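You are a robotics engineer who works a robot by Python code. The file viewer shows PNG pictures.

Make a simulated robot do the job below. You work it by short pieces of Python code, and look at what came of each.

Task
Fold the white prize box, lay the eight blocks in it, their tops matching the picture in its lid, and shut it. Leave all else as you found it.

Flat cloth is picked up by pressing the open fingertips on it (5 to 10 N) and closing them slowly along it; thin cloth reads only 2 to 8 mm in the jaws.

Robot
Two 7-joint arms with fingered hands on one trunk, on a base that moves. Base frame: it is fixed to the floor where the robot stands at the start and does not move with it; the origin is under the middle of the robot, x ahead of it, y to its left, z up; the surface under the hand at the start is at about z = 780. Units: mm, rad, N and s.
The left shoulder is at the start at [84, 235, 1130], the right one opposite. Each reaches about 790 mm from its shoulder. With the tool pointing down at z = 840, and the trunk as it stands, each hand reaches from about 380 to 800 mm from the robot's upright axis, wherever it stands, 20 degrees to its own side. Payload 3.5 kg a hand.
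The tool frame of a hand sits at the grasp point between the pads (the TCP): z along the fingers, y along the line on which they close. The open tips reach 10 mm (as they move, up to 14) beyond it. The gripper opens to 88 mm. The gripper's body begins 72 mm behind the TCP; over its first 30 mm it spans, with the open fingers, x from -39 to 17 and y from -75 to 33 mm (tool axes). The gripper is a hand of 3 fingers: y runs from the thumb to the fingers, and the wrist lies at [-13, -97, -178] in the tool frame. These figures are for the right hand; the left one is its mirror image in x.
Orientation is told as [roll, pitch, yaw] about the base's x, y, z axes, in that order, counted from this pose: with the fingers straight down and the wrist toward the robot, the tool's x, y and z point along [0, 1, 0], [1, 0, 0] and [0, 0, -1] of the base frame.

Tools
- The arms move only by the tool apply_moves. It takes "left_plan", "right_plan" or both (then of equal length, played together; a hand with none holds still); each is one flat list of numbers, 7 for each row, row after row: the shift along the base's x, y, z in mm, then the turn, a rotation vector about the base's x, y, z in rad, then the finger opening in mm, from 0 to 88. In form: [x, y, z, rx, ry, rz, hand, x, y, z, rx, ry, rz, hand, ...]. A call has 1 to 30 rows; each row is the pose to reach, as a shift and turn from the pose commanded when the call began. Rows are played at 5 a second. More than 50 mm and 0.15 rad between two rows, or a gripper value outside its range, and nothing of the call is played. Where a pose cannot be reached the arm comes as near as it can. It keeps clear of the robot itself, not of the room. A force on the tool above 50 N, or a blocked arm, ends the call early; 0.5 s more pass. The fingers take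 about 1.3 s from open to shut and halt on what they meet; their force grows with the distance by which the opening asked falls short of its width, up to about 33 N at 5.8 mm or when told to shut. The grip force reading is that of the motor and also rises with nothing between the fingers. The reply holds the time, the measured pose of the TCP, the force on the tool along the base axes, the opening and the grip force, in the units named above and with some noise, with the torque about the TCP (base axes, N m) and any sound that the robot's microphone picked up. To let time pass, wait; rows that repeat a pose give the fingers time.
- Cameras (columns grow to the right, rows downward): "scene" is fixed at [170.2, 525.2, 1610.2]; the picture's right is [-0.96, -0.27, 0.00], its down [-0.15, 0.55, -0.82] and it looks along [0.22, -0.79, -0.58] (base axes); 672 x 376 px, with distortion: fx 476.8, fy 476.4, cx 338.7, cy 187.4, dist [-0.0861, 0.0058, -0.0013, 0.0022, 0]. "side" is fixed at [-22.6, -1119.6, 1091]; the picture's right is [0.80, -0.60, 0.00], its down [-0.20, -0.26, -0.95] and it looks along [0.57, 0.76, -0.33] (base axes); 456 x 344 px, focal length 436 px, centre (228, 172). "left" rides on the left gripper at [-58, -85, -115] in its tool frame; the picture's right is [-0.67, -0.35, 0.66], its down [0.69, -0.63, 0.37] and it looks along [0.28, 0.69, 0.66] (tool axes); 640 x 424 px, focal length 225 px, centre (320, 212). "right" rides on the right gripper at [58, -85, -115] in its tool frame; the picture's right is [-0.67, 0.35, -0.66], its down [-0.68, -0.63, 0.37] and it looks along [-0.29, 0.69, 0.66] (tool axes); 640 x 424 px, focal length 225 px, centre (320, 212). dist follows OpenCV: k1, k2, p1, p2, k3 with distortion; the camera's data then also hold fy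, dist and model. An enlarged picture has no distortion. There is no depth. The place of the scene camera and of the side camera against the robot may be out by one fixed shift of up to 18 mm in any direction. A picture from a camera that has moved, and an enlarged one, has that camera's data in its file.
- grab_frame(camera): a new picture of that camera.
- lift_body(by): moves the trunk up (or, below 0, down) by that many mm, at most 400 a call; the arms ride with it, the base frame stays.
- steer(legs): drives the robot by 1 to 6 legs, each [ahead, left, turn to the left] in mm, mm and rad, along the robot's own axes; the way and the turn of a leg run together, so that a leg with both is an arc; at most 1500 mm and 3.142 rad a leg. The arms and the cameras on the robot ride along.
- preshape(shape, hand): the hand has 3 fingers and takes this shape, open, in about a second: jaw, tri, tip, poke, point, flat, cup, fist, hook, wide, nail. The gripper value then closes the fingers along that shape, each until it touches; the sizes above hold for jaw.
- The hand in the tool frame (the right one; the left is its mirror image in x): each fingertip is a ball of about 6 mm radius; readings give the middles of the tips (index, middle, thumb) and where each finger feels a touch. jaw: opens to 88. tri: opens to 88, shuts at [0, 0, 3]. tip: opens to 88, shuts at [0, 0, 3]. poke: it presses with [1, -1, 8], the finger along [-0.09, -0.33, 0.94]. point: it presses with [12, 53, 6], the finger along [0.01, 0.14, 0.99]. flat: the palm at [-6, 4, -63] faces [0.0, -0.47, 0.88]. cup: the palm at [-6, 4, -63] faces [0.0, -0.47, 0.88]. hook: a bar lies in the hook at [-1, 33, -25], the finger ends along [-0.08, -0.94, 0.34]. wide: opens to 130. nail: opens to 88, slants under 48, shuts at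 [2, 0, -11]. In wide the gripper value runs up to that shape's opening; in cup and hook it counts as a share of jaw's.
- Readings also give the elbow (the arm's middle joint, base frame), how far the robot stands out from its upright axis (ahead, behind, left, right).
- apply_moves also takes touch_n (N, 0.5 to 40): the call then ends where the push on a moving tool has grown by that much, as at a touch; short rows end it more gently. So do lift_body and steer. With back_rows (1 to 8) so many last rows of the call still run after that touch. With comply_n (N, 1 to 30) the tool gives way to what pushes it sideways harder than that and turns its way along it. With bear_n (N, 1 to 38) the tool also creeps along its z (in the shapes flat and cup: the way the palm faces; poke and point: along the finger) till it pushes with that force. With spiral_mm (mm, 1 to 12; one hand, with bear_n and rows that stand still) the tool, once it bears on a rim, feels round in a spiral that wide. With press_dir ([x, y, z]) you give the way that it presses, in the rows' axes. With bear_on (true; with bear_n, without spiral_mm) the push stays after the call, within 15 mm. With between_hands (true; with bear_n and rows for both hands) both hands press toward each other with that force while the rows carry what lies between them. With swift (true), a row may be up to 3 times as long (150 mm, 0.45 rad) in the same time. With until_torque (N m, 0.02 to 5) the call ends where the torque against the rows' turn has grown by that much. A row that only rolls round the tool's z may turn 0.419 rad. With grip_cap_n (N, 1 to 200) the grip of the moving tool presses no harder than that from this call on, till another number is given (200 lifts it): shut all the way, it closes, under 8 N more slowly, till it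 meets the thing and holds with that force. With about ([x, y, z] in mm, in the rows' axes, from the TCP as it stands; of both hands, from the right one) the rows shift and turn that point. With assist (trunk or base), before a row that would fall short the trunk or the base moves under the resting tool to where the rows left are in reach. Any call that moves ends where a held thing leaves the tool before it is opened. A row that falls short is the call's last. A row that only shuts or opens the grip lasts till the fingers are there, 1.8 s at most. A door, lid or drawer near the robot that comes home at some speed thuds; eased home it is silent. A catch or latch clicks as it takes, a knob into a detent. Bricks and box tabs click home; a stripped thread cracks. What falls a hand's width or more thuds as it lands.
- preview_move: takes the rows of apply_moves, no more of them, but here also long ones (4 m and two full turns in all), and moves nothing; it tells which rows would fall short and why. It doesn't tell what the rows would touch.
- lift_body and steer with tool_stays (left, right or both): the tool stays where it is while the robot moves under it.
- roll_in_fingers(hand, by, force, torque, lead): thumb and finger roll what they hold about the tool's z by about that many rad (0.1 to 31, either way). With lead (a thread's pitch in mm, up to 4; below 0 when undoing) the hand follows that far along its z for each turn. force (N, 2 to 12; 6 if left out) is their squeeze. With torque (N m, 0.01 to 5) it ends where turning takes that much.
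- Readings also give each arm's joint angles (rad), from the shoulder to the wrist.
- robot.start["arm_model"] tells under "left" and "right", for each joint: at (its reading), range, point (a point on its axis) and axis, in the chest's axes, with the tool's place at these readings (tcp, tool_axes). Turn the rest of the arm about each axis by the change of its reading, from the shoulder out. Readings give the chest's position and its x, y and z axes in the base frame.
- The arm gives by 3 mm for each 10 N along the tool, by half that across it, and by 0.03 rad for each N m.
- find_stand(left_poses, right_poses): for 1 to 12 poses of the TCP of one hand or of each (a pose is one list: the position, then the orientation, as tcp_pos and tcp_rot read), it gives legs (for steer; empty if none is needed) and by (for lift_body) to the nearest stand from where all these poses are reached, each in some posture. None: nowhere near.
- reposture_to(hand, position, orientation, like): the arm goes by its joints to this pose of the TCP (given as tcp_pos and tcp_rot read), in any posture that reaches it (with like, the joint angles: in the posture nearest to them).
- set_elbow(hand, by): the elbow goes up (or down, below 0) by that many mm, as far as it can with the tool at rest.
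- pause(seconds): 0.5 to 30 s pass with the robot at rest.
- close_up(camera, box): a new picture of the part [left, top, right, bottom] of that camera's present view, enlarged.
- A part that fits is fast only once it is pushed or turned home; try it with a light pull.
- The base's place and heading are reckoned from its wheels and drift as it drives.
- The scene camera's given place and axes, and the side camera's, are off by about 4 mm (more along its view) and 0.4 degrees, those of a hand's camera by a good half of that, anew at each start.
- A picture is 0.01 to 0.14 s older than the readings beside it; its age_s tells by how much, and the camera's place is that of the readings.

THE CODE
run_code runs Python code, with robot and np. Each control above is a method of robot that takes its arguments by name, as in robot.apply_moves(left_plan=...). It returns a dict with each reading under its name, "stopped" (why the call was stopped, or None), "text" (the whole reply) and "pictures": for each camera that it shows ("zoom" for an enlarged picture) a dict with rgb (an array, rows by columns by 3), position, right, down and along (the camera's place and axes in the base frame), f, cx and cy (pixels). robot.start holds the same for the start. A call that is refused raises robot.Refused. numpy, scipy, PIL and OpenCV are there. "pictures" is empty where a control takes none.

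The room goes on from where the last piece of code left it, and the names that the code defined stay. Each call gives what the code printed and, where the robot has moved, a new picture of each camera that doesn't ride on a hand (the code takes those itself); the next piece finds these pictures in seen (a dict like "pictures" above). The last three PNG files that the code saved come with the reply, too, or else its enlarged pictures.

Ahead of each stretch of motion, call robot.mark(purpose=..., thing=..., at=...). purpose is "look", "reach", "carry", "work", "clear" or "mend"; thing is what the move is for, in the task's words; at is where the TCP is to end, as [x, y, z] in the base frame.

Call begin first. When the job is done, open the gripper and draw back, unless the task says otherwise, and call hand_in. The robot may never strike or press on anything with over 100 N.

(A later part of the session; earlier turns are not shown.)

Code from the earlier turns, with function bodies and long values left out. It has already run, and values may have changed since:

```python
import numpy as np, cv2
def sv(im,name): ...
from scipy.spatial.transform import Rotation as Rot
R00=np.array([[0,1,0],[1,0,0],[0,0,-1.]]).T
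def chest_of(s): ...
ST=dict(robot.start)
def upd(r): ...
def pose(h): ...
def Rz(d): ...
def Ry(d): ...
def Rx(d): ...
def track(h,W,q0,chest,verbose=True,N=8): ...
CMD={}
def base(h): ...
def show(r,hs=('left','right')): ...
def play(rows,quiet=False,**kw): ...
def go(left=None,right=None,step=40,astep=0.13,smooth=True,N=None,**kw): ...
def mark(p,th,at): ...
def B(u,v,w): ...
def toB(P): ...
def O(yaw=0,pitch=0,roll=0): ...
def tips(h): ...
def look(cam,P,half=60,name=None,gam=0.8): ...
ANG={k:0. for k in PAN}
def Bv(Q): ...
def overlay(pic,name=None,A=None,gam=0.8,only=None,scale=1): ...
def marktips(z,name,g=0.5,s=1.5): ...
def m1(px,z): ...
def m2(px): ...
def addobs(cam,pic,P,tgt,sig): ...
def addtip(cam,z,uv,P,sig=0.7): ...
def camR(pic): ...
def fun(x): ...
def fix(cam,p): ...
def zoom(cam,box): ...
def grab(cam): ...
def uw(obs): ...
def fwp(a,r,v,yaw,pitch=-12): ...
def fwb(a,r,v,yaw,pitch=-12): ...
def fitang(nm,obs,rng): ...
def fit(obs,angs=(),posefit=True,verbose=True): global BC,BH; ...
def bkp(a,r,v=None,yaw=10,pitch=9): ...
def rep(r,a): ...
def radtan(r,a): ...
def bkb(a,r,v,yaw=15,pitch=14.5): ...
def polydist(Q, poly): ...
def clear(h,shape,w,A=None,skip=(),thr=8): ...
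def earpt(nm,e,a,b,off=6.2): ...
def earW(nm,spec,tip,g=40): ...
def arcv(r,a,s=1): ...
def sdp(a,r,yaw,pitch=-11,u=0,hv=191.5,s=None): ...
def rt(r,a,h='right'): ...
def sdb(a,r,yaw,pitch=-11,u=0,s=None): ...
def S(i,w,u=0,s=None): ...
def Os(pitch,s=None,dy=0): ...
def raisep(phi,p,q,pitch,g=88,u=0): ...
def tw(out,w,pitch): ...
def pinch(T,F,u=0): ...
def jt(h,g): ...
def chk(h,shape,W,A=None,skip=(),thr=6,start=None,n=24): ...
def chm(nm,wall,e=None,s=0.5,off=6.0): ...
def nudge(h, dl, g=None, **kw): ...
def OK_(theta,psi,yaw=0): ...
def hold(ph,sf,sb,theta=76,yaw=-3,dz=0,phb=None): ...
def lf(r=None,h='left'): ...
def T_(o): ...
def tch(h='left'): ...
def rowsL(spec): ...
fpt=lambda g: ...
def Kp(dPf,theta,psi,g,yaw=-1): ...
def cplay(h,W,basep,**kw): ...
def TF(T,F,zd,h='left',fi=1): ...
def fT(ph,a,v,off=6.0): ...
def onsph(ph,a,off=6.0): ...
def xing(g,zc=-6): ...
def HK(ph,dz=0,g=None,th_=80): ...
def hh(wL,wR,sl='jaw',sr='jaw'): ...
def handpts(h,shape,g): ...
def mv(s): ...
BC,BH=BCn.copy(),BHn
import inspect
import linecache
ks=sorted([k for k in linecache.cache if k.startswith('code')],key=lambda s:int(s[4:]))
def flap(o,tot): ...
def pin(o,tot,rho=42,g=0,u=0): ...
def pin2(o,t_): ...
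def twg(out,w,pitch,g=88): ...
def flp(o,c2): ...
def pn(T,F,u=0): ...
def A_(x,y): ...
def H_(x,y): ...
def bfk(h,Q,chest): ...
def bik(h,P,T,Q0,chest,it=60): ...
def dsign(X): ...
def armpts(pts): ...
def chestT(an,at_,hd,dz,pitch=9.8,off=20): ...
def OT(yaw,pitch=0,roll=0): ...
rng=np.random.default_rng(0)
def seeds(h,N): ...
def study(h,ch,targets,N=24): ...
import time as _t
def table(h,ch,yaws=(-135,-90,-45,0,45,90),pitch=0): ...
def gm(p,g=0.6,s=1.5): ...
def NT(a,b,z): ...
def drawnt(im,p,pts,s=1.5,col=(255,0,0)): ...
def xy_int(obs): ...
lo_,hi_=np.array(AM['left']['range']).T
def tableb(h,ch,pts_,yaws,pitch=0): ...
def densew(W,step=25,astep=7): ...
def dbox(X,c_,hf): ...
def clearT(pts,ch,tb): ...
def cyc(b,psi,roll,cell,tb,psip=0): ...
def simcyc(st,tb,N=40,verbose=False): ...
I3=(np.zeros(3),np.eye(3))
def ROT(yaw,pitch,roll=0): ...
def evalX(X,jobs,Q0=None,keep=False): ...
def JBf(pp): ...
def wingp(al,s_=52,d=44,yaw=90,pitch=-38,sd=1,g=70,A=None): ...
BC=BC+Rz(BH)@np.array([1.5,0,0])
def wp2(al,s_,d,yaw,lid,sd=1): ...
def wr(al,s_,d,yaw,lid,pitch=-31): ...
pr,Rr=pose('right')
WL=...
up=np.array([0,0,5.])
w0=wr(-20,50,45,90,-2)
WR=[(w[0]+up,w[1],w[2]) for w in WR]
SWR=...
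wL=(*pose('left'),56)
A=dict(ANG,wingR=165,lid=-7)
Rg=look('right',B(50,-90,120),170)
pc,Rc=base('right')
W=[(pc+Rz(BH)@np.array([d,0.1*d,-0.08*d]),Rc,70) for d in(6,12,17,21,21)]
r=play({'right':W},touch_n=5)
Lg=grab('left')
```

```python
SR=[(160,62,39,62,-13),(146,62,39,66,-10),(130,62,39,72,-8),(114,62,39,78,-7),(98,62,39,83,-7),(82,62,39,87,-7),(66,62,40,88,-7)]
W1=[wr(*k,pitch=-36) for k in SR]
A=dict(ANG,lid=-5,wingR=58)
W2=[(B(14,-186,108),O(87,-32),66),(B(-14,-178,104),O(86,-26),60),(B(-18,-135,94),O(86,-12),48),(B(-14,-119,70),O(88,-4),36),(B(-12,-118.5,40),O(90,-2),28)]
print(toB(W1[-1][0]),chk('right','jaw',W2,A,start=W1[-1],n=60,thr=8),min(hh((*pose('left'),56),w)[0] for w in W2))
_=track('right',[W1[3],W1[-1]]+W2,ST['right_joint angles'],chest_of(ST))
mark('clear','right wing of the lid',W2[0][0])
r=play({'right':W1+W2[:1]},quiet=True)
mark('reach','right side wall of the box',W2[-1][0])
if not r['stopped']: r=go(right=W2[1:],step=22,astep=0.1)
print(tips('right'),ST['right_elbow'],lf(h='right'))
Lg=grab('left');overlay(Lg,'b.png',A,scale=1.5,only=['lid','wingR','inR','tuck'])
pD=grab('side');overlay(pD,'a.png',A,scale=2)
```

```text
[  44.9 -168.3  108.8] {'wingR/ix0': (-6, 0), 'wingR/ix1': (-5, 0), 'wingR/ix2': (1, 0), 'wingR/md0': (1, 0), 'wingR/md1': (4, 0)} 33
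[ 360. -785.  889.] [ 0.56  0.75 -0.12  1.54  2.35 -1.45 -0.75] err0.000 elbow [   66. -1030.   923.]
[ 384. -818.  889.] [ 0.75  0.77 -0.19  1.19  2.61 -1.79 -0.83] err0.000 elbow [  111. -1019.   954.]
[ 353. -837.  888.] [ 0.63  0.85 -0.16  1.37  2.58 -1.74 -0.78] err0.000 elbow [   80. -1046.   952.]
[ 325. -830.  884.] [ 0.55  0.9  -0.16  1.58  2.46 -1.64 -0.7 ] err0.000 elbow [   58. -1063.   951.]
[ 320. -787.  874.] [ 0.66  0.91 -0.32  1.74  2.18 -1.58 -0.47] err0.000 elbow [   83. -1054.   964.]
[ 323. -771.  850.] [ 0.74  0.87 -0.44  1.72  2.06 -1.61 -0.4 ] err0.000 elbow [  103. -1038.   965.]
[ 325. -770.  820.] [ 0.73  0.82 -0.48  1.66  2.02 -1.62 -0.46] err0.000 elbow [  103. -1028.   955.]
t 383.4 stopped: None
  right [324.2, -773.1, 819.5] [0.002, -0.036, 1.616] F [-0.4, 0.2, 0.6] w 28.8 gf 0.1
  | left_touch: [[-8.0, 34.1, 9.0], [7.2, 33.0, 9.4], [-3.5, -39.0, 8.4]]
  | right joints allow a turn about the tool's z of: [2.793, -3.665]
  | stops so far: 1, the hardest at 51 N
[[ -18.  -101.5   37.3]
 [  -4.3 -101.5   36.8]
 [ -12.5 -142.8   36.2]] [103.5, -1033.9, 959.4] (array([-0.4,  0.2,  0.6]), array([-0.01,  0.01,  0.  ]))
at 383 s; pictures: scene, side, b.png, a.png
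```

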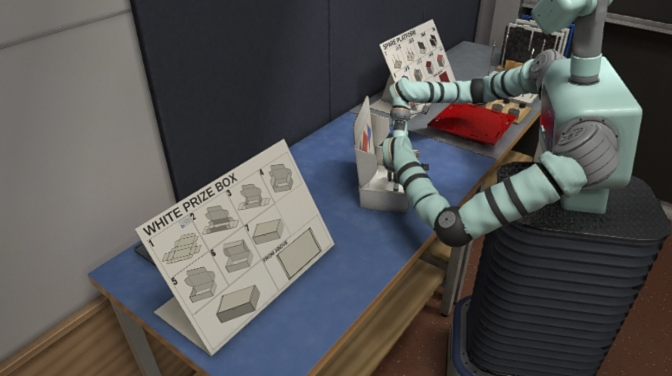

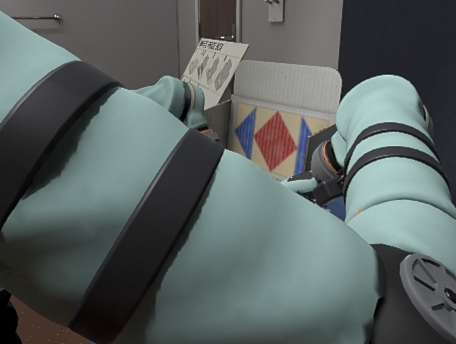

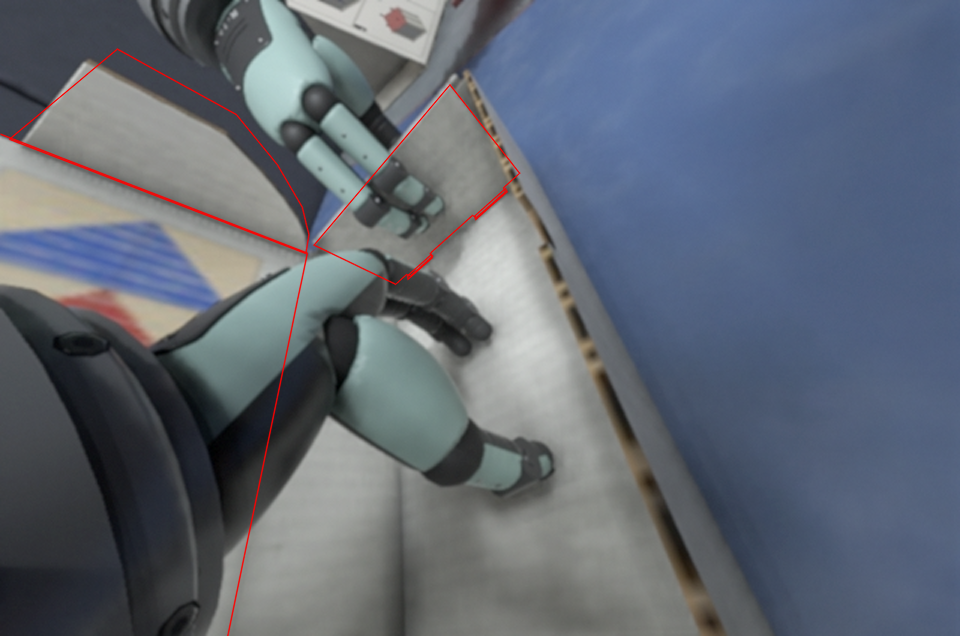

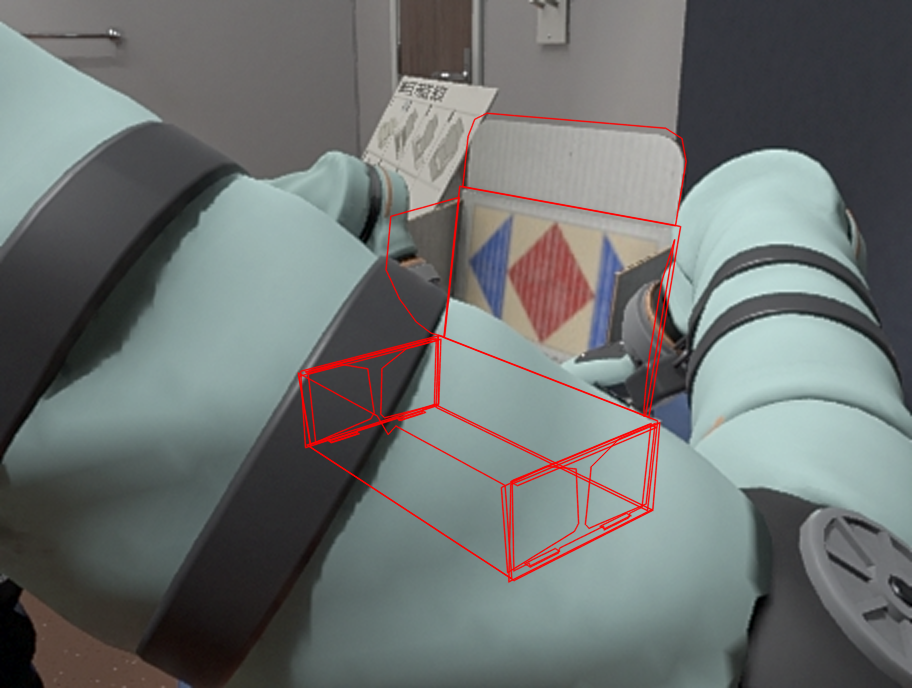

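```python
ANG.update(wingR=100,lid=-5,wingL=60)
fit([(Lg,'wingR',(234,-167.5,1.4),A_(88,62)),(pD,'wingR',(234,-167.5,1.4),H_(616,275)),(Lg,'wingR',(189,-167.6,1.4),A_(226,132)),(Lg,'wingR',(255,-112,1.4),A_(22,139)),(pD,'tuck',(324.5,88,1.4),H_(490,123))],('lid','wingR'),posefit=False)
def evalX(X,jobs,Q0=None,keep=False):
    an,at_,hd,dz,tb,ta,pa,ya,sw=X.T[:9];N=len(X);one=np.ones(N)
    cR=Rot.from_euler('ZYX',np.c_[hd,9.8*one,0*one],degrees=True).as_matrix();cp=np.c_[an+20*np.cos(np.radians(hd)),at_+20*np.sin(np.radians(hd)),1121+dz]
    def V(a,b,c_): return np.c_[a*one,b*one,c_*one]
    AP=(V(690,ta,1115),ROT(ya,pa));W=[AP]
    for b,psi,roll,cell,psip in jobs:
        R1=ROT(psi*one,0,roll);R2_=ROT(psip*one,-8 if cell[0]>0 else 0)
        A1=[(V(min(b[0],830),b[1]*.5+ta*.5,1040),ROT((psi+ya)/2 if b[0]<850 else psi*.6+ya*.4,pa*.5)),(V(b[0],b[1],900),R1)]
        A2=[(V(500,tb*.7+ta*.3+10,1105),ROT(psip*.7+ya*.3,pa*.6)),(V(398+cell[1]*.8,tb+25,980),R2_)]
        W+=A1+[(V(b[0],b[1],826),R1)]+A1[::-1]+[AP]+A2+[(V(398+cell[1],tb-cell[0],828),R2_)]+A2[::-1]+[AP]
    def loc(P,T): return np.einsum('nji,nj->ni',cR,P-cp),cR.transpose(0,2,1)@T
    Q=np.array([0.9,0.7,-0.4,1.7,1.3,-1.7,1.0])+sw[:,None]*np.array([0.9,0.3,-0.9,0,0.6,0,0.5]) if Q0 is None else Q0
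    Q,e,pts=bik('left',*loc(*AP),Q,I3,it=25);Qi=Q.copy()
    worst=np.full((N,4),1e3);err=e.copy();mg=np.full(N,9.);log=[]
    for a,b in zip(W[:-1],W[1:]):
        rv_=Rot.from_matrix(b[1]@a[1].transpose(0,2,1)).as_rotvec()
        for s in np.linspace(0,1,5)[1:]:
            P=a[0]*(1-s)+b[0]*s;T=Rot.from_rotvec(rv_*s).as_matrix()@a[1]
            Q,e,pts=bik('left',*loc(P,T),Q,I3,it=4)
            Xc,rr=armpts(pts);Y=np.einsum('nij,nkj->nki',cR,Xc)+cp[:,None]
            wall=np.minimum(np.where(Y[...,1]<30,960,975)-Y[...,0],dbox(Y,np.array([960,380,1140]),np.array([28,110,90])))
            lid=dbox(Y,V(398,tb-80,910)[:,None],np.array([125,10,130]))
            own=dbox(Xc,np.array([-10,0,-50]),np.array([115,150,180]));own[:,:5]=1e3
            cl=np.array([(d-rr).min(1) for d in(dsign(Y),wall,lid,own)]).T
            worst=np.minimum(worst,cl);err=np.maximum(err,e);mg=np.minimum(mg,np.minimum(Q-lo_,hi_-Q).min(1))
            if keep and s==1: log.append((P[0].round(),Q[0].round(2),Y[0,7].round(),cl[0].round(),round(e[0],3)))
    sc=np.minimum(worst+[0,0,10,10],60).min(1)+0.1*np.minimum(worst,90).mean(1)-2000*np.maximum(err-0.012,0)+60*np.minimum(mg,0.3)
    return sc,worst,err,mg,Qi,log
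JB=[((797,113),-90,0,(28,27),-90),((880,42),-90,12,(-28,-81),-90),((878,-103),-50,0,(28,81),-90),((803,-110),-90,0,(-28,81),-90)]
Xlo=np.array([280,525,-115,0,70,-120,-35,-100,-0.7]);Xhi=np.array([480,570,-70,200,190,100,5,-60,0.8])
X=Xlo+(Xhi-Xlo)*rng.random((400,9))
for it in range(5):
    sc,wo,er,mg,Qi,_=evalX(X,JB);j=np.argsort(-sc)
    E=X[j[:20]];Xp=X;X=np.clip(np.vstack([E,E[rng.integers(0,20,180)]+rng.normal(size=(180,9))*(E.std(0)*0.5+0.02*(Xhi-Xlo))]),Xlo,Xhi)
for k in j[:6]: print(sc[k].round(),Xp[k].round(1),wo[k].round(),er[k].round(3),mg[k].round(2),Qi[k].round(2))
sc,wo,er,mg,Qi,lg=evalX(E[0][None],JB,keep=True)
for i,l in enumerate(lg):
    if i<12 or i%12 in(2,8): print(i,*l)
```

```text
[ 332.4 -651.3  780. ] 2.15 {'lid': np.float64(-5.3), 'wingR': np.float64(90.9)} res [3.1 1.6 2.4 3.9 7.3]
19.0 [416.  541.  -97.9 200.  114.1 -89.  -26.2 -75.2  -0.5] [  5.   8. 108.  -2.] 0.0 0.18 [ 0.51  0.52  0.02  1.95  0.42 -1.58  1.07]
17.0 [411.9 544.  -98.  200.   70.  -69.6 -24.5 -80.3  -0.7] [ -0.  38. 108.   4.] 0.001 0.23 [ 0.46  0.45  0.15  2.01  0.51 -1.58  0.87]
17.0 [414.6 538.2 -93.3 194.8 119.8 -96.5 -21.7 -79.4  -0.6] [  2.  23. 108.  -3.] 0.004 0.2 [ 0.64  0.48 -0.01  1.84  0.55 -1.6   0.96]
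16.0 [409.3 543.4 -96.9 200.  111.9 -89.5 -25.  -77.8  -0.6] [  7.  31. 108.  -9.] 0.003 0.2 [ 0.53  0.48  0.08  1.92  0.46 -1.55  0.94]
16.0 [390.6 535.5 -97.5 200.   70.  -88.7 -26.3 -71.1  -0.6] [ -2.  34. 108.  12.] 0.002 0.23 [ 0.49  0.49  0.08  1.96  0.38 -1.6   1.06]
16.0 [419.2 542.3 -98.1 200.  102.1 -96.5 -25.  -74.7  -0.5] [ -0.   9. 108.   3.] 0.0 0.22 [ 0.54  0.51  0.02  1.91  0.43 -1.6   1.08]
0 [ 797.   12. 1040.] [ 0.07  0.72  0.27  2.04  0.87 -1.4   0.81] [ 848.  411. 1092.] [126.  32. 271. 184.] 0.0
1 [797. 113. 900.] [-0.2   0.66  0.17  1.95  0.87 -1.15  0.53] [ 843.  495. 1088.] [ 83.  37. 278. 172.] 0.0
2 [797. 113. 826.] [-0.16  0.57  0.09  1.72  0.75 -0.91  0.37] [ 820.  489. 1069.] [ 69.  60. 276. 156.] 0.0
3 [797. 113. 900.] [-0.2   0.65  0.17  1.95  0.87 -1.15  0.53] [ 842.  495. 1088.] [ 83.  38. 278. 172.] 0.0
4 [ 797.   12. 1040.] [ 0.08  0.72  0.28  2.04  0.87 -1.41  0.81] [ 847.  411. 1091.] [125.  33. 271. 184.] 0.0
5 [ 690.  -89. 1115.] [ 0.51  0.53  0.02  1.95  0.42 -1.58  1.08] [ 764.  294. 1079.] [ 43. 116. 183. 146.] 0.0
6 [ 500.   63. 1105.] [ 0.44  0.06 -0.33  2.33  0.37 -2.22  1.24] [ 627.  342. 1031.] [ 52. 235. 201.  47.] 0.0
7 [420. 139. 980.] [ 0.25  0.1  -0.72  2.14  0.15 -1.98  1.44] [ 646.  403. 1015.] [ 95. 229. 184.  35.] 0.0
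8 [425.  86. 828.] [ 0.38  0.26 -0.83  1.59 -0.01 -1.41  1.62] [ 681.  355. 1028.] [ 32. 200. 108.  75.] 0.0
9 [420. 139. 980.] [ 0.25  0.1  -0.72  2.14  0.16 -1.99  1.46] [ 648.  401. 1016.] [ 93. 228. 184.  37.] 0.0
10 [ 500.   63. 1105.] [ 0.44  0.06 -0.34  2.33  0.38 -2.23  1.25] [ 629.  341. 1031.] [ 51. 234. 201.  48.] 0.0
11 [ 690.  -89. 1115.] [ 0.51  0.56 -0.    1.95  0.43 -1.58  1.11] [ 771.  293. 1083.] [ 49. 109. 183. 150.] 0.0
14 [880.  42. 826.] [ 0.07  0.72  0.02  1.4   0.67 -0.83  0.33] [ 843.  413. 1087.] [114.  34. 291. 180.] 0.0
20 [317. 142. 828.] [ 0.48 -0.01 -0.93  1.4   0.1  -1.62  1.74] [ 593.  350. 1032.] [ 74. 240. 140.  24.] 0.0
26 [ 878. -103.  826.] [ 0.76  0.61 -0.08  0.49  0.37 -0.78  1.  ] [ 757.  229. 1130.] [ 61.  80. 228. 164.] 0.0
32 [479.  86. 828.] [ 0.35  0.43 -0.84  1.7   0.05 -1.37  1.63] [ 732.  356. 1039.] [  8. 148. 108. 109.] 0.0
38 [ 803. -110.  826.] [ 0.69  0.66 -0.26  0.64  1.05 -0.66  0.03] [ 773.  245. 1123.] [ 68.  89. 231. 167.] 0.0
44 [479. 142. 828.] [ 0.28  0.44 -0.86  1.84  0.21 -1.53  1.64] [ 742.  377. 1036.] [ 28. 139. 140. 105.] 0.0
at 383 s; pictures: none, as the robot has not moved
```

```python
def evalX(X,jobs,keep=False,Q0=None):
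    an,at_,hd,dz,tb,ta,pa,ya,t1,p1,t2,p2,ra,yb=X.T[:14];N=len(X);one=np.ones(N)
    cR=Rot.from_euler('ZYX',np.c_[hd,9.8*one,0*one],degrees=True).as_matrix();cp=np.c_[an+20*np.cos(np.radians(hd)),at_+20*np.sin(np.radians(hd)),1121+dz]
    def V(a,b,c_): return np.c_[a*one,b*one,c_*one]
    AP=(V(690,ta,1112),ROT(ya,pa,ra));W=[AP];HB=-90+yb;cb,sb=np.cos(np.radians(HB)),np.sin(np.radians(HB))
    def BX(u,v,z): return V(398-0.9*np.abs(yb)+u*cb-v*sb,tb+u*sb+v*cb,z)
    for b,psi,roll,cell,psip in jobs:
        R1=ROT(psi*one,0,roll);R2_=ROT(HB,-8 if cell[0]>0 else 0)
        A1=[(V(min(b[0],830),b[1]*.4+t1*.6,1020),ROT((psi+ya)/2 if b[0]<850 else psi*.6+ya*.4,p1)),(V(b[0],b[1],890),R1)]
        A2=[(V(500,tb+t2,1100),ROT(HB*.7+ya*.3,p2,ra/2)),(BX(-25,cell[1]*.8,960),R2_)]
        W+=A1+[(V(b[0],b[1],826),R1)]+A1[::-1]+[AP]+A2+[(BX(cell[0],cell[1],828),R2_)]+A2[::-1]+[AP]
    def loc(P,T): return np.einsum('nji,nj->ni',cR,P-cp),cR.transpose(0,2,1)@T
    Q,e,pts=bik('left',*loc(*AP),X[:,14:21] if Q0 is None else Q0,I3,it=30);Qi=Q.copy()
    worst=np.full((N,4),1e3);err=e.copy();mg=np.full(N,9.);log=[]
    for a,b in zip(W[:-1],W[1:]):
        rv_=Rot.from_matrix(b[1]@a[1].transpose(0,2,1)).as_rotvec()
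        for s in np.linspace(0,1,4)[1:]:
            P=a[0]*(1-s)+b[0]*s;T=Rot.from_rotvec(rv_*s).as_matrix()@a[1]
            Q,e,pts=bik('left',*loc(P,T),Q,I3,it=4)
            Xc,rr=armpts(pts);Y=np.einsum('nij,nkj->nki',cR,Xc)+cp[:,None]
            wall=np.minimum(np.where(Y[...,1]<30,960,975)-Y[...,0],dbox(Y,np.array([960,380,1140]),np.array([28,110,90])))
            lid=dbox(Y,V(398,tb-80,910)[:,None],np.array([125,10,130]))
            own=dbox(Xc,np.array([-10,0,-50]),np.array([115,150,180]));own[:,:5]=1e3
            cl=np.array([(d-rr).min(1) for d in(dsign(Y),wall,lid,own)]).T
            worst=np.minimum(worst,cl);err=np.maximum(err,e);mg=np.minimum(mg,np.minimum(Q-lo_,hi_-Q).min(1))
            if keep and s==1: log.append((P[0].round(),Q[0].round(2),Y[0,7].round(),cl[0].round(),round(e[0],3)))
    sc=np.minimum(worst+[0,0,10,10],60).min(1)+0.1*np.minimum(worst,90).mean(1)-1000*np.maximum(err-0.015,0)+60*np.minimum(mg,0.3)
    return sc,worst,err,mg,Qi,log
Xlo=np.r_[240,520,-125,0,70,-120,-35,-115,-100,-30,-30,-30,-30,-1,0.2,0.2,-2.2,1.2,0.3,-2.4,0.3];Xhi=np.r_[480,570,-70,250,195,140,10,-60,110,10,60,10,30,0,2.4,1.5,0.2,2.2,2.5,-1.0,2.2]
t0=_t.time();res=[]
for lohi in((0.8,1.6),(1.5,2.5)):
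    X=Xlo+(Xhi-Xlo)*rng.random((300,21));s_=rng.uniform(*lohi,300);X[:,14]=s_;X[:,16]=0.6-s_*1.05;X[:,18]=rng.uniform(1.2,2.3,300)
    for it in range(8):
        sc,wo,er,mg,Qi,_=evalX(X,JB);X[:,14:]=Qi;j=np.argsort(-sc)
        E=X[j[:15]];Xp=X;X=np.vstack([E,E[rng.integers(0,15,135)]+rng.normal(size=(135,21))*(E.std(0)*0.55+0.025*(Xhi-Xlo))]);X[:,:14]=np.clip(X[:,:14],Xlo[:14],Xhi[:14])
    for k in j[:3]: print(sc[k].round(),Xp[k][:14].round(),wo[k].round(),er[k].round(3),mg[k].round(2),Qi[k].round(2))
    res.append(E);print(_t.time()-t0)
```

```text
42.0 [ 417.  567. -110.  222.   70.  -74.  -15.  -63.  -73.  -22.   14.   10.  -17.   -0.] [ 27.  27. 107. 131.] 0.005 0.15 [ 1.13  1.75 -1.44  2.05  0.65 -1.06  2.49]
41.0 [ 440.  559. -115.  250.   70.  -30.  -20.  -60. -100.  -24.   16.   10.  -19.   -0.] [ 33.  44. 107. 123.] 0.017 0.06 [ 0.94  1.81 -1.47  2.28  0.46 -1.4   2.93]
36.0 [ 439.  557. -112.  250.   99. -109.    2.  -64.  -45.  -18.   14.   10.  -18.    0.] [ 36.  26. 101. 114.] 0.011 0.06 [ 1.19  1.67 -1.45  1.79  1.11 -0.84  2.03]
25.179093599319458
52.0 [ 374.  547. -105.  200.   71.  -36.  -26.  -63.   27.    0.  -30.    2.  -11.   -1.] [ 64.  37. 106. 139.] 0.005 0.14 [ 1.17  1.79 -1.51  2.25  0.52 -1.34  2.6 ]
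51.0 [ 351.  535. -103.  179.   70.  -72.  -35.  -60.  -45.   -0.  -30.    5.    6.   -1.] [ 60.  37. 106. 136.] 0.002 0.12 [ 1.28  1.55 -1.5   2.11  0.82 -1.87  2.56]
48.0 [ 336.  538. -100.  157.   75.  -80.  -28.  -60.   -7.    3.  -26.    7.   -5.   -1.] [ 41.  36. 106. 137.] 0.003 0.1 [ 1.19  1.64 -1.28  2.05  0.77 -1.44  2.3 ]
49.73257517814636
at 383 s; pictures: none, as the robot has not moved
```

```python
E=res[1]
def showx(x,jobs=JB,full=False):
    sc,wo,er,mg,Qi,lg=evalX(np.array(x,float)[None],jobs,keep=True);print(np.round(x[:14]),wo[0].round(),er.round(3),mg.round(2),Qi[0].round(2))
    if full:
        for i,l in enumerate(lg):
            if i<12 or i%12 in(2,8): print(i,*l)
showx(E[0],full=True)
for x in ([350,535,-100,160,90,-40,-10,-75,0,0,-10,0,0,0],[330,535,-100,130,90,-40,-10,-80,0,0,-10,0,0,0],[320,535,-95,90,100,-20,-10,-85,0,0,-10,0,0,0],[340,535,-105,160,110,-40,-15,-80,0,0,-10,0,0,0]):
    for q in([1.25,1.6,-1.3,2.0,0.9,-1.4,2.2],[1.6,1.5,-1.7,2.0,1.1,-1.3,2.0],[2.0,1.5,-2.0,2.0,1.4,-1.2,1.8]): showx(x+q)
```

```text
[ 374.  547. -105.  200.   71.  -36.  -26.  -63.   27.    0.  -30.    2.  -11.   -1.] [ 64.  37. 106. 139.] [0.005] [0.14] [ 1.17  1.79 -1.51  2.25  0.52 -1.34  2.6 ]
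0 [ 797.   61. 1020.] [ 1.01  2.   -1.65  2.08  0.61 -0.57  1.89] [ 862.  332. 1414.] [132.  61. 290. 241.] 0.0
1 [797. 113. 890.] [ 0.75  1.71 -1.79  1.88 -0.42 -0.56  2.68] [ 861.  288. 1339.] [ 81.  41. 301. 249.] 0.0
2 [797. 113. 826.] [ 0.66  1.51 -1.77  1.68 -0.52 -0.61  2.81] [ 851.  272. 1281.] [ 69.  37. 300. 246.] 0.0
3 [797. 113. 890.] [ 0.76  1.71 -1.8   1.88 -0.43 -0.56  2.68] [ 861.  288. 1339.] [ 81.  41. 301. 249.] 0.0
4 [ 797.   61. 1020.] [ 1.11  2.01 -1.76  2.08  0.61 -0.58  1.88] [ 863.  333. 1413.] [132.  60. 290. 241.] 0.0
5 [ 690.  -36. 1112.] [ 1.29  1.79 -1.65  2.25  0.51 -1.34  2.62] [ 847.  274. 1387.] [122.  76. 208. 241.] 0.0
6 [ 500.   41. 1100.] [ 1.54  1.45 -1.56  2.33  1.28 -1.46  2.29] [ 783.  188. 1377.] [224. 140. 219. 202.] 0.0
7 [419.  96. 960.] [ 1.29  0.9  -1.75  2.2   0.86 -1.89  2.75] [ 677.  131. 1251.] [129. 235. 175. 153.] 0.0
8 [424.  43. 828.] [ 1.16  0.71 -1.87  1.66  0.52 -1.42  2.63] [ 644.  145. 1190.] [ 74. 255. 107. 172.] 0.0
9 [419.  96. 960.] [ 1.27  0.9  -1.74  2.2   0.86 -1.89  2.73] [ 678.  133. 1248.] [127. 233. 175. 153.] 0.0
10 [ 500.   41. 1100.] [ 1.56  1.45 -1.58  2.33  1.27 -1.46  2.29] [ 783.  188. 1379.] [225. 140. 219. 202.] 0.0
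11 [ 690.  -36. 1112.] [ 1.29  1.79 -1.64  2.25  0.51 -1.34  2.62] [ 847.  274. 1387.] [122.  76. 208. 241.] 0.0
14 [880.  42. 826.] [ 0.65  1.44 -1.64  1.33 -0.34 -0.38  2.42] [ 843.  262. 1262.] [114.  40. 305. 242.] 0.0
20 [317. 100. 828.] [ 1.27  0.41 -1.89  1.56  0.86 -1.49  2.65] [ 547.  142. 1187.] [137. 304. 129. 139.] 0.0
26 [ 878. -103.  826.] [ 0.92  0.95 -1.82  0.42  1.75 -0.35  1.14] [ 733.  186. 1182.] [ 64.  80. 225. 197.] 0.005
32 [478.  42. 828.] [ 1.27  0.79 -2.11  1.73  0.45 -1.34  2.8 ] [ 656.  133. 1225.] [ 68. 250. 106. 181.] 0.0
38 [ 803. -110.  826.] [ 1.01  1.   -2.07  0.6   0.54  0.24  1.71] [ 738.  178. 1204.] [ 67.  89. 224. 203.] 0.0
44 [479.  98. 828.] [ 1.29  0.81 -2.14  1.87  0.54 -1.35  2.8 ] [ 660.  132. 1231.] [ 73. 248. 131. 183.] 0.0
[ 350  535 -100  160   90  -40  -10  -75    0    0  -10    0    0    0] [ 23.  26. 107. 118.] [0.086] [0.06] [ 1.29  1.78 -1.31  2.09  1.14 -1.14  1.76]
[ 350  535 -100  160   90  -40  -10  -75    0    0  -10    0    0    0] [ 60.  33.  98. 118.] [0.227] [0.06] [ 1.62  1.78 -1.68  2.09  1.1  -1.1   1.78]
[ 350  535 -100  160   90  -40  -10  -75    0    0  -10    0    0    0] [ 60.  35.  97. 118.] [0.226] [0.06] [ 1.93  1.77 -2.03  2.08  1.07 -1.05  1.82]
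[ 330  535 -100  130   90  -40  -10  -80    0    0  -10    0    0    0] [ -4.  38. 103. 115.] [0.171] [0.06] [ 1.31  1.87 -1.29  2.05  1.24 -1.    1.49]
[ 330  535 -100  130   90  -40  -10  -80    0    0  -10    0    0    0] [ 41.  41. 102. 115.] [0.178] [0.06] [ 1.66  1.88 -1.66  2.05  1.22 -0.98  1.5 ]
[ 330  535 -100  130   90  -40  -10  -80    0    0  -10    0    0    0] [ 43.  41. 102. 115.] [1.105] [0.06] [ 1.99  1.87 -2.01  2.05  1.19 -0.96  1.51]
[320 535 -95  90 100 -20 -10 -85   0   0 -10   0   0   0] [-18.  37.  97. 121.] [0.187] [0.06] [ 1.42  1.84 -1.25  2.02  1.43 -1.01  1.25]
[320 535 -95  90 100 -20 -10 -85   0   0 -10   0   0   0] [ 47.  41. 102. 121.] [0.194] [0.06] [ 1.76  1.84 -1.62  2.02  1.41 -0.97  1.25]
[320 535 -95  90 100 -20 -10 -85   0   0 -10   0   0   0] [ 57.  44.  98. 106.] [0.181] [0.06] [ 2.07  1.84 -1.95  2.02  1.38 -0.94  1.26]
[ 340  535 -105  160  110  -40  -15  -80    0    0  -10    0    0    0] [ 18.  38. 103.  97.] [1.465] [0.06] [ 1.16  2.   -1.34  2.17  0.87 -0.89  1.8 ]
[ 340  535 -105  160  110  -40  -15  -80    0    0  -10    0    0    0] [ 21.  39. 102.  97.] [1.465] [0.06] [ 1.54  2.   -1.71  2.17  0.86 -0.91  1.78]
[ 340  535 -105  160  110  -40  -15  -80    0    0  -10    0    0    0] [-26.  37.  95.  97.] [1.243] [0.06] [ 1.91  2.   -2.08  2.16  0.86 -0.93  1.75]
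at 383 s; pictures: none, as the robot has not moved
```

```python
_src=inspect.getsource(evalX).replace("mg=np.minimum(mg,np.minimum(Q-lo_,hi_-Q).min(1))","mg=np.minimum(mg,np.minimum(np.minimum(Q-lo_,hi_-Q)+[0,0,0,0.3,0,0,0],9).min(1));mg=np.minimum(mg,-Q[:,5]-0.2)").replace("60*np.minimum(mg,0.3)","70*np.minimum(mg,0.5)").replace("np.array([115,150,180])","np.array([105,135,180])").replace("R1=ROT(psi*one,0,roll)","R1=ROT(psi*one,-10 if b[1]<-60 else 0,roll)")
exec(_src)
Xlo=np.r_[240,530,-120,0,60,-120,-35,-115,-100,-30,-40,-30,-30,-1,0.2,0.2,-2.2,1.2,0.3,-2.4,0.3];Xhi=np.r_[520,620,-70,250,195,140,10,-60,110,10,60,10,30,0,2.4,1.5,0.2,2.2,2.5,-1.0,2.2]
def search(jobs,n0=300,its=8,init=None):
    X=Xlo+(Xhi-Xlo)*rng.random((n0,21));s_=rng.uniform(0.5,1.7,n0);X[:,14]=s_;X[:,15]=rng.uniform(0.5,1.2,n0);X[:,16]=0.55-s_*0.9;X[:,17]=1.8;X[:,18]=rng.uniform(0.8,2.0,n0);X[:,19]=-1.8;X[:,20]=1.2
    if init is not None: X[:len(init)]=init
    for it in range(its):
        sc,wo,er,mg,Qi,_=evalX(X,jobs);X[:,14:]=Qi;j=np.argsort(-sc)
        E=X[j[:15]];Xp=X;X=np.vstack([E,E[rng.integers(0,15,135)]+rng.normal(size=(135,21))*(E.std(0)*0.55+0.025*(Xhi-Xlo))]);X[:,:14]=np.clip(X[:,:14],Xlo[:14],Xhi[:14])
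    for k in j[:3]: print(sc[k].round(),Xp[k][:14].round(),wo[k].round(),er[k].round(3),mg[k].round(2),Qi[k].round(2))
    return E
t0=_t.time()
JF=[((878,-103),-50,0,(28,81),-90),((803,-110),-90,0,(-28,-81),-90)];JN=[((797,113),-90,0,(28,81),-90),((880,42),-90,12,(-28,-81),-90)]
EF=search(JF);EN=search(JN);EA=search(JF+JN,init=np.vstack([EF,EN]),its=10);print(_t.time()-t0)
showx(EA[0],JF+JN,True)
```

```text
49.0 [ 354.  586. -104.  122.   60.  -76.   10.  -97.   63.    3.  -26.  -30.   30.   -1.] [ 49.  68. 107. 175.] 0.004 -0.1 [ 1.89  1.48 -1.84  1.58  1.6  -1.36  0.9 ]
49.0 [ 343.  570.  -94.   84.   76. -120.  -10.  -95.   57.    8.  -38.   -9.   30.   -0.] [ 41.  63. 107. 137.] 0.001 0.01 [ 1.96  1.24 -1.88  1.5   1.27 -1.12  1.14]
46.0 [ 367.  567.  -90.   84.   92.  -90.    1. -103.   87.    4.  -40.   -8.   30.   -0.] [ 49.  42. 107. 111.] 0.002 -0.04 [ 2.05  1.14 -1.92  1.48  1.55 -1.12  0.84]
100.0 [344. 579. -88. 217. 152. -80.  -9. -87. -37.  -5. -26.   0. -30.  -0.] [ 60.  65. 107.  68.] 0.0 0.47 [ 0.83  0.58  0.17  1.19  1.34 -1.38  0.43]
98.0 [303. 568. -81. 187. 164. 116. -35. -73. -44.   1. -40.  10. -30.  -0.] [ 62.  65. 107. 109.] 0.001 0.43 [ 0.06  0.7   0.2   2.14  1.01 -0.78  0.62]
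98.0 [336. 555. -89. 225. 161.  78. -21. -62. -72. -10. -40.   1. -30.  -0.] [ 69.  65. 107.  59.] 0.0 0.44 [ 0.1   0.32  0.37  2.25  0.84 -1.32  0.88]
51.0 [ 329.  565.  -99.  111.   79. -107.   10.  -71.  -22.    6.  -25.    3.   30.   -1.] [ 45.  46. 107. 135.] 0.01 -0.02 [ 1.91  1.17 -1.89  1.18  1.82 -1.6   1.18]
47.0 [ 356.  603. -102.   97.   85.   27.    8.  -60.   28.    6.  -34.  -24.   30.   -0.] [ 41.  40. 108. 151.] 0.005 0.01 [ 2.07  1.43 -1.96  1.72  1.96 -1.96  1.8 ]
43.0 [ 363.  615. -106.  107.   90.   10.    3.  -71.  -54.    0.   10.  -16.   25.   -0.] [ 37.  42. 107. 167.] 0.004 -0.0 [ 1.9   1.61 -1.79  1.83  1.7  -1.8   1.66]
53.195926666259766
[ 329.  565.  -99.  111.   79. -107.   10.  -71.  -22.    6.  -25.    3.   30.   -1.] [ 45.  46. 107. 135.] [0.01] [-0.02] [ 1.91  1.17 -1.89  1.18  1.82 -1.6   1.18]
0 [ 830.  -54. 1020.] [ 1.62  1.62 -1.86  1.33  1.75 -0.91  1.14] [ 799.  289. 1305.] [147.  96. 268. 244.] 0.0
1 [ 878. -103.  890.] [ 1.3   1.27 -1.95  0.95  1.11 -0.51  1.76] [ 758.  230. 1216.] [ 74.  98. 229. 236.] 0.0
2 [ 878. -103.  826.] [ 1.16  1.08 -1.95  0.67  1.14 -0.38  1.72] [ 730.  218. 1157.] [ 45.  99. 217. 226.] 0.0
3 [ 878. -103.  890.] [ 1.31  1.27 -1.95  0.95  1.11 -0.51  1.76] [ 758.  230. 1217.] [ 74.  98. 229. 236.] 0.0
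4 [ 830.  -54. 1020.] [ 1.68  1.61 -1.94  1.33  1.76 -0.89  1.14] [ 796.  288. 1309.] [147. 100. 268. 243.] 0.0
5 [ 690. -107. 1112.] [ 1.94  1.17 -1.94  1.18  1.84 -1.57  1.18] [ 690.  198. 1340.] [197. 223. 209. 200.] 0.0
6 [ 500.   55. 1100.] [ 2.18  1.28 -1.96  2.17  1.72 -1.6   1.99] [ 708.  233. 1388.] [238. 215. 218. 196.] 0.0
7 [462. 103. 960.] [ 1.74  1.17 -2.04  2.41  0.85 -1.55  2.62] [ 705.  194. 1294.] [130. 195. 175. 167.] 0.0
8 [478.  50. 828.] [ 1.46  0.97 -2.09  1.95  0.51 -1.27  2.61] [ 680.  177. 1208.] [ 52. 217. 107. 211.] 0.0
9 [462. 103. 960.] [ 1.74  1.17 -2.04  2.41  0.86 -1.55  2.61] [ 707.  194. 1292.] [129. 194. 175. 167.] 0.0
10 [ 500.   55. 1100.] [ 2.22  1.27 -2.02  2.17  1.72 -1.56  1.99] [ 704.  235. 1395.] [242. 219. 218. 193.] 0.0
11 [ 690. -107. 1112.] [ 1.98  1.15 -2.02  1.18  1.87 -1.53  1.16] [ 686.  198. 1347.] [197. 229. 209. 197.] 0.0
14 [ 803. -110.  826.] [ 0.85  1.14 -1.18  0.76  2.17 -0.25 -0.38] [ 761.  257. 1131.] [ 59.  90. 238. 233.] 0.0
20 [317. 108. 828.] [ 1.65  0.48 -2.08  1.83  1.01 -1.4   2.74] [ 525.  148. 1210.] [169. 326. 131. 160.] 0.0
26 [797. 113. 826.] [ 1.11  1.69 -2.03  1.75 -0.51 -0.34  2.65] [ 829.  332. 1263.] [ 69.  55. 295. 259.] 0.0
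32 [478.  50. 828.] [ 1.61  0.89 -2.28  1.95  0.51 -1.24  2.78] [ 648.  162. 1232.] [ 74. 252. 107. 200.] 0.0
38 [880.  42. 826.] [ 0.84  1.57 -1.59  1.36  0.41 -0.18  1.47] [ 826.  322. 1222.] [114.  48. 302. 259.] 0.0
44 [317. 108. 828.] [ 1.78  0.39 -2.23  1.83  1.02 -1.27  2.85] [ 490.  150. 1239.] [200. 327. 135. 146.] 0.0
at 383 s; pictures: none, as the robot has not moved
```

```python
def search(jobs,n0=300,its=8,init=None):
    X=Xlo+(Xhi-Xlo)*rng.random((n0,21));X[:,0]=rng.uniform(330,450,n0);X[:,1]=rng.uniform(530,560,n0);X[:,3]=rng.uniform(120,240,n0);X[:,4]=rng.uniform(120,195,n0)
    X[:,14:]=np.array([0.55,0.55,0.0,1.9,0.8,-1.3,0.8])+rng.normal(size=(n0,1))*np.array([0.15,0.25,-0.15,0,0.3,0,0.2])
    if init is not None: X[:len(init)]=init
    for it in range(its):
        sc,wo,er,mg,Qi,_=evalX(X,jobs);X[:,14:]=Qi;sc=sc-100*(Qi[:,0]>1.3);j=np.argsort(-sc)
        E=X[j[:15]];Xp=X;X=np.vstack([E,E[rng.integers(0,15,135)]+rng.normal(size=(135,21))*(E.std(0)*0.55+0.02*(Xhi-Xlo))]);X[:,:14]=np.clip(X[:,:14],Xlo[:14],Xhi[:14])
    for k in j[:4]: print(sc[k].round(),Xp[k][:14].round(),wo[k].round(),er[k].round(3),mg[k].round(2),Qi[k].round(2))
    return E
EF=search(JF,its=10);EA=search(JF+JN,init=EF,its=10);showx(EA[0],JF+JN,True)
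```

```text
56.0 [434. 557. -95. 205. 194.  91. -13. -80.  38.  10. -40. -21.  17.  -0.] [ 37.  38. 107.  39.] 0.014 0.19 [ 0.41  0.46 -0.17  2.4   0.78 -2.52  1.41]
55.0 [423. 563. -93. 186. 155.  73. -35. -60. 110.   4. -24. -17.  15.  -0.] [ 34.  47. 107.  21.] 0.005 0.27 [ 0.44  0.38 -0.38  2.26  0.03 -2.28  1.51]
53.0 [414. 543. -98. 216. 165.  48. -35. -60.  45.   4. -23. -11.  18.  -0.] [ 32.  46. 107.  23.] 0.001 0.22 [ 0.31  0.43 -0.31  2.25 -0.04 -2.22  1.53]
53.0 [440. 571. -99. 201. 160. 113. -30. -60.  74.   8. -19. -13.  15.  -0.] [ 31.  56. 107.  31.] 0.001 0.23 [ 0.29  0.34 -0.31  2.42  0.08 -2.42  1.53]
55.0 [ 443.  620. -112.  186.  138.   77.  -29.  -60.   49.    6.  -40.  -23.    2.   -0.] [ 28.  45. 107.  32.] 0.001 0.32 [ 0.19  0.33  0.19  2.43  0.18 -2.06  1.3 ]
54.0 [ 412.  539. -101.  218.  166.   40.  -30.  -65.   29.   10.  -28.  -12.   19.   -0.] [ 34.  29. 107.  19.] 0.002 0.29 [ 0.26  0.44 -0.2   2.31  0.09 -2.2   1.41]
53.0 [ 404.  591. -104.  185.  143.   92.  -31.  -63.   49.   10.  -31.  -23.   18.   -0.] [ 27.  53. 108.  36.] 0.003 0.31 [ 0.24  0.43 -0.07  2.41  0.12 -2.27  1.36]
52.0 [ 425.  600. -109.  203.  140.   88.  -34.  -61.   65.    8.  -36.  -23.    8.   -1.] [ 35.  44. 107.  19.] 0.008 0.26 [ 0.09  0.42 -0.01  2.44  0.02 -2.03  1.41]
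[ 443.  620. -112.  186.  138.   77.  -29.  -60.   49.    6.  -40.  -23.    2.   -0.] [ 28.  45. 107.  32.] [0.001] [0.32] [ 0.19  0.33  0.19  2.43  0.18 -2.06  1.3 ]
0 [ 830.  -12. 1020.] [ 0.45  0.54  0.69  1.63  0.71 -2.05  1.08] [ 747.  307. 1068.] [ 42. 125. 241. 173.] 0.0
1 [ 878. -103.  890.] [ 0.51  0.67  0.36  0.89  0.17 -0.99  1.08] [ 760.  282. 1094.] [ 49.  98. 222. 190.] 0.0
2 [ 878. -103.  826.] [ 0.66  0.68  0.25  0.43 -0.04 -0.63  1.15] [ 738.  249. 1115.] [ 36.  99. 207. 193.] 0.001
3 [ 878. -103.  890.] [ 0.51  0.67  0.37  0.89  0.16 -0.99  1.08] [ 760.  282. 1094.] [ 49.  98. 222. 190.] 0.0
4 [ 830.  -12. 1020.] [ 0.45  0.54  0.69  1.63  0.72 -2.05  1.08] [ 748.  307. 1068.] [ 43. 124. 241. 173.] 0.0
5 [ 690.   77. 1112.] [ 0.2   0.32  0.2   2.43  0.17 -2.05  1.29] [ 717.  399. 1017.] [ 53. 165. 203. 121.] 0.0
6 [ 500.   98. 1100.] [ 0.37  0.12 -0.21  2.37  0.13 -2.14  1.27] [ 631.  382. 1012.] [ 83. 235. 209.  77.] 0.0
7 [463. 163. 960.] [ 0.12  0.18 -0.39  2.23  0.18 -1.88  1.34] [ 679.  447. 1002.] [106. 205. 175.  81.] 0.0
8 [478. 110. 828.] [ 0.18  0.36 -0.47  1.74  0.03 -1.35  1.46] [ 717.  407. 1015.] [ 35. 166. 107. 119.] 0.0
9 [463. 163. 960.] [ 0.12  0.19 -0.4   2.23  0.19 -1.89  1.36] [ 681.  445. 1002.] [104. 203. 175.  83.] 0.0
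10 [ 500.   98. 1100.] [ 0.37  0.14 -0.21  2.37  0.15 -2.15  1.29] [ 634.  380. 1013.] [ 81. 235. 208.  79.] 0.0
11 [ 690.   77. 1112.] [ 0.19  0.33  0.19  2.43  0.19 -2.06  1.31] [ 723.  398. 1018.] [ 53. 160. 203. 125.] 0.0
14 [ 803. -110.  826.] [ 0.56  0.65  0.35  0.6   0.93 -0.55 -0.31] [ 748.  272. 1096.] [ 38.  89. 221. 188.] 0.0
20 [317. 167. 828.] [ 0.44  0.04 -0.65  1.46  0.09 -1.64  1.68] [ 591.  385. 1016.] [103. 241. 140.  55.] 0.0
26 [797. 113. 826.] [-0.13  0.31  0.53  1.69  0.79 -1.11  0.17] [ 768.  493. 1026.] [ 69.  89. 265. 130.] 0.0
32 [478. 110. 828.] [ 0.21  0.42 -0.53  1.75  0.07 -1.38  1.54] [ 727.  392. 1021.] [ 28. 155. 107. 130.] 0.0
38 [880.  42. 826.] [ 0.04  0.54  0.49  1.34  0.68 -0.97  0.1 ] [ 802.  417. 1049.] [102.  55. 285. 172.] 0.0
44 [317. 167. 828.] [ 0.44  0.04 -0.64  1.46  0.08 -1.64  1.67] [ 590.  386. 1015.] [104. 241. 140.  54.] 0.0
at 383 s; pictures: none, as the robot has not moved
```

```python
rx,ry,rh=ST['robot x, y, heading'];rhd=np.degrees(rh)
def RB(a,l,z): return np.array([rx,ry,0])+Rz(rhd)@np.array([a,l,z],float)
def OR(yaw,pitch=0,roll=0): return Rz(rhd+yaw)@Ry(pitch)@Rx(roll)@R00
pl,Rl=pose('left')
WL=[(pl+[0,0,36],Rl,62),(B(-28,28,108),O(-70,-4),66),(B(-72,150,138),O(-45,-8),70),(B(-62,285,138),O(-8,-6),74),(RB(470,330,915),OR(22,-4),76)]
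print(chk('left','jaw',WL[1:],start=WL[0],n=50,thr=12),toB(WL[-1][0]))
_=track('left',WL,ST['left_joint angles'],chest_of(ST));print(ST['left_joint angles'])
```

```text
{} [-28.3 392.1 135. ]
[ 318. -645.  829.] [ 1.05  0.4  -0.82  1.59  1.48 -1.41  0.15] err0.000 elbow [ 144. -315.  952.]
[ 303. -624.  888.] [ 1.05  0.52 -0.77  1.83  1.49 -1.46  0.4 ] err0.000 elbow [ 143. -280.  966.]
[ 255. -504.  918.] [ 0.79  0.88 -0.58  2.34  1.33 -1.53  0.93] err0.000 elbow [  67. -169.  973.]
[ 260. -369.  918.] [ 0.58  1.16 -0.39  2.44  1.25 -1.72  1.48] err0.000 elbow [  -1. -110. 1010.]
[ 289. -261.  915.] [ 0.55  1.26 -0.34  2.26  1.29 -1.9   1.86] err0.000 elbow [ -15.  -96. 1035.]
[0.988, 0.372, -0.84, 1.538, 1.419, -1.342, 0.07]
at 383 s; pictures: none, as the robot has not moved
```

```python
pc,Rc=base('right')
mark('reach','right side wall of the box',pc)
r=play({'right':[(pc+Rz(BH)@np.array([0,2.0,0]),Rc,18),(pc+Rz(BH)@np.array([0,2.5,0]),Rc,0)]},grip_cap_n=30);print(tips('right'),lf(h='right'))
CMD['left']=(pl-[0,0,9],Rl)
mark('clear','floor of the box',WL[-1][0])
r=go(left=WL,step=40);print(ST['left_elbow'],ST['left_joint angles'],WL[-1][0].round(1))
GRIP_BOX=(Rz(BH).T@(pose('right')[0]-BC),Rz(BH).T@pose('right')[1]);print(GRIP_BOX[0])
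Rg=grab('right');overlay(Rg,'b.png',scale=1.5)
zs=look('scene',B(0,0,90),75);overlay(zs,'a.png',scale=1.5,only=['lid','wingL','wingR','front'])
```

```text
t 385.0 stopped: None
  right [325.5, -771.0, 818.3] [0.003, -0.035, 1.612] F [-0.2, 0.3, -0.3] w 4.8 gf 30.1
  | left_touch: [[-8.2, 33.7, 8.7], [7.1, 32.9, 9.3], [-2.8, -38.8, 9.3]]
  | right_touch: [[5.8, 4.1, 3.2], [-9.7, 3.8, 2.2], [-0.5, -5.1, 2.6]]
  | right joints allow a turn about the tool's z of: [2.793, -3.665]
  | stops so far: 1, the hardest at 51 N
[[ -16.2 -112.2   36.1]
 [  -3.2 -110.9   35.8]
 [ -10.3 -129.    35.4]] (array([-0.2,  0.3, -0.3]), array([-0.01, -0.05, -0.02]))
t 389.4 stopped: None
  left [289.7, -261.6, 910.9] [-0.001, -0.065, 0.442] F [0.1, -0.4, 0.1] w 75.9 gf 0.1
  | right_touch: [[3.5, 4.5, 2.9], [-9.0, 4.2, 2.5], [0.2, -5.9, 2.2]]
  | left joints allow a turn about the tool's z of: [2.793, -0.524]
  | stops so far: 1, the hardest at 51 N
[-17.7, -95.3, 1034.1] [0.532, 1.262, -0.332, 2.265, 1.285, -1.887, 1.862] [ 289.4 -260.5  915. ]
[ -11.49976953 -118.49328265   38.9       ]
at 389 s; pictures: scene, side, b.png, a.png
```

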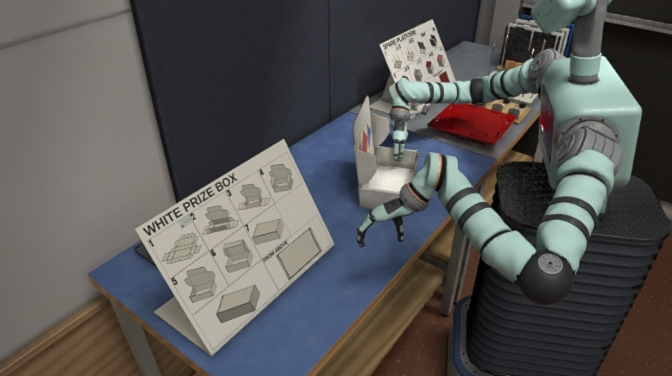

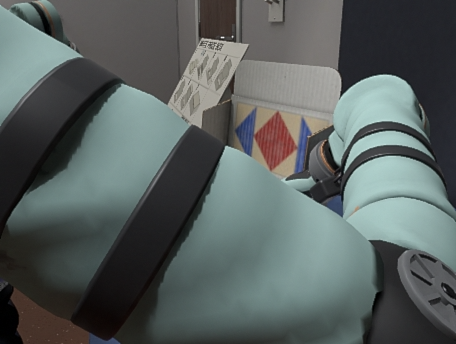

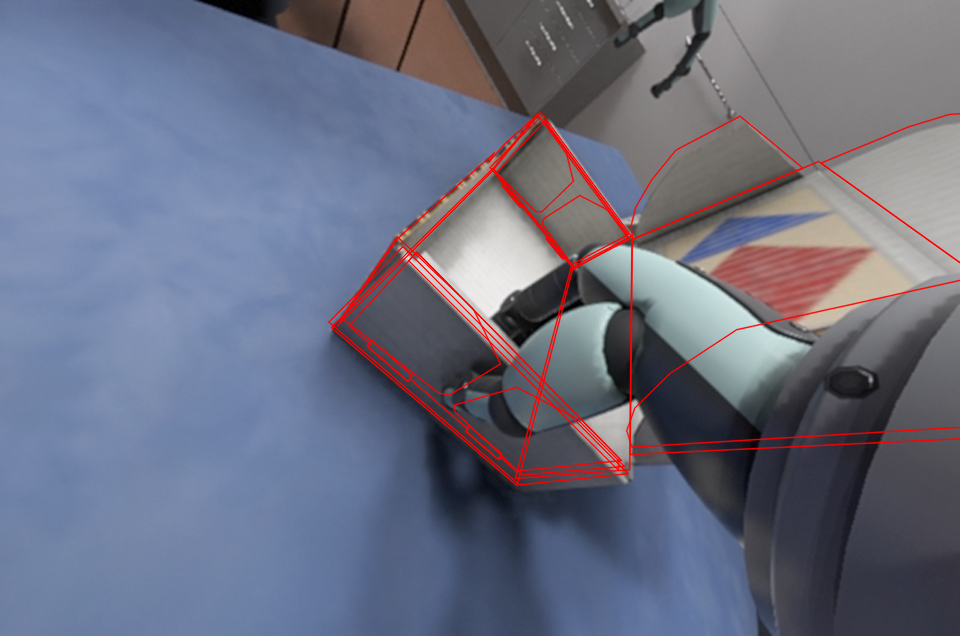

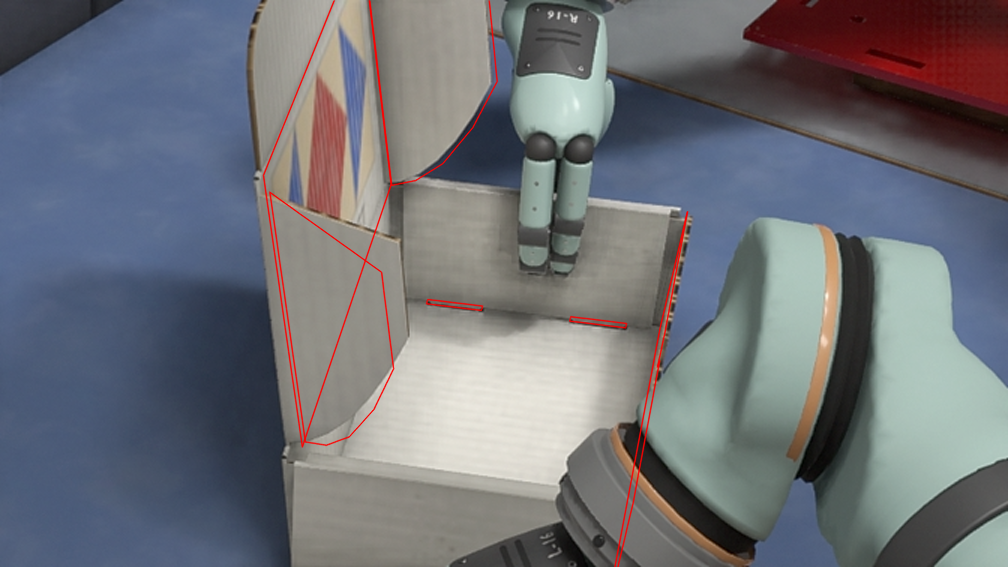

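```python
ANG.update(wingL=86,wingR=90,lid=-6)
pc,Rc=base('right')
mark('carry','white prize box: take it next to the blocks',pc+[0,0,45])
W=[(pc+[0,0,d],Rz(BH)@Rx(a)@Rz(-BH)@Rc,0) for d,a in((3,1),(10,3),(22,5),(35,6),(45,6))]
r=play({'right':W});print(tips('right'),lf(h='right'),tch('right'))
zs=look('scene',B(0,0,110),85);sv(gm(zs,0.8),'a.png');pD=grab('side')
Rg=grab('right');sv(gm(Rg,0.7),'b.png');Lg=grab('left');sv(gm(Lg,0.7),'c.png')
```

```text
t 391.3 stopped: None
  right [325.3, -770.3, 863.9] [0.0, -0.139, 1.609] F [-0.4, -0.5, -0.3] w 2.6 gf 29.8
  | right_touch: [[5.1, 5.6, 2.8], [-9.0, 4.4, 3.1], [0.9, -3.9, 3.0]]
  | right joints allow a turn about the tool's z of: [2.269, -3.665]
  | stops so far: 1, the hardest at 51 N
[[ -15.8 -110.4   81.7]
 [  -3.2 -111.3   81.2]
 [ -12.  -126.4   80.5]] (array([-0.4, -0.5, -0.3]), array([-0.07,  0.01,  0.02])) [array([ -16.7, -112.8,   81.9]), array([  -2.6, -113.9,   81.4]), array([ -12.5, -122.1,   80.4])]
at 391 s; pictures: scene, side, a.png, b.png, c.png
```

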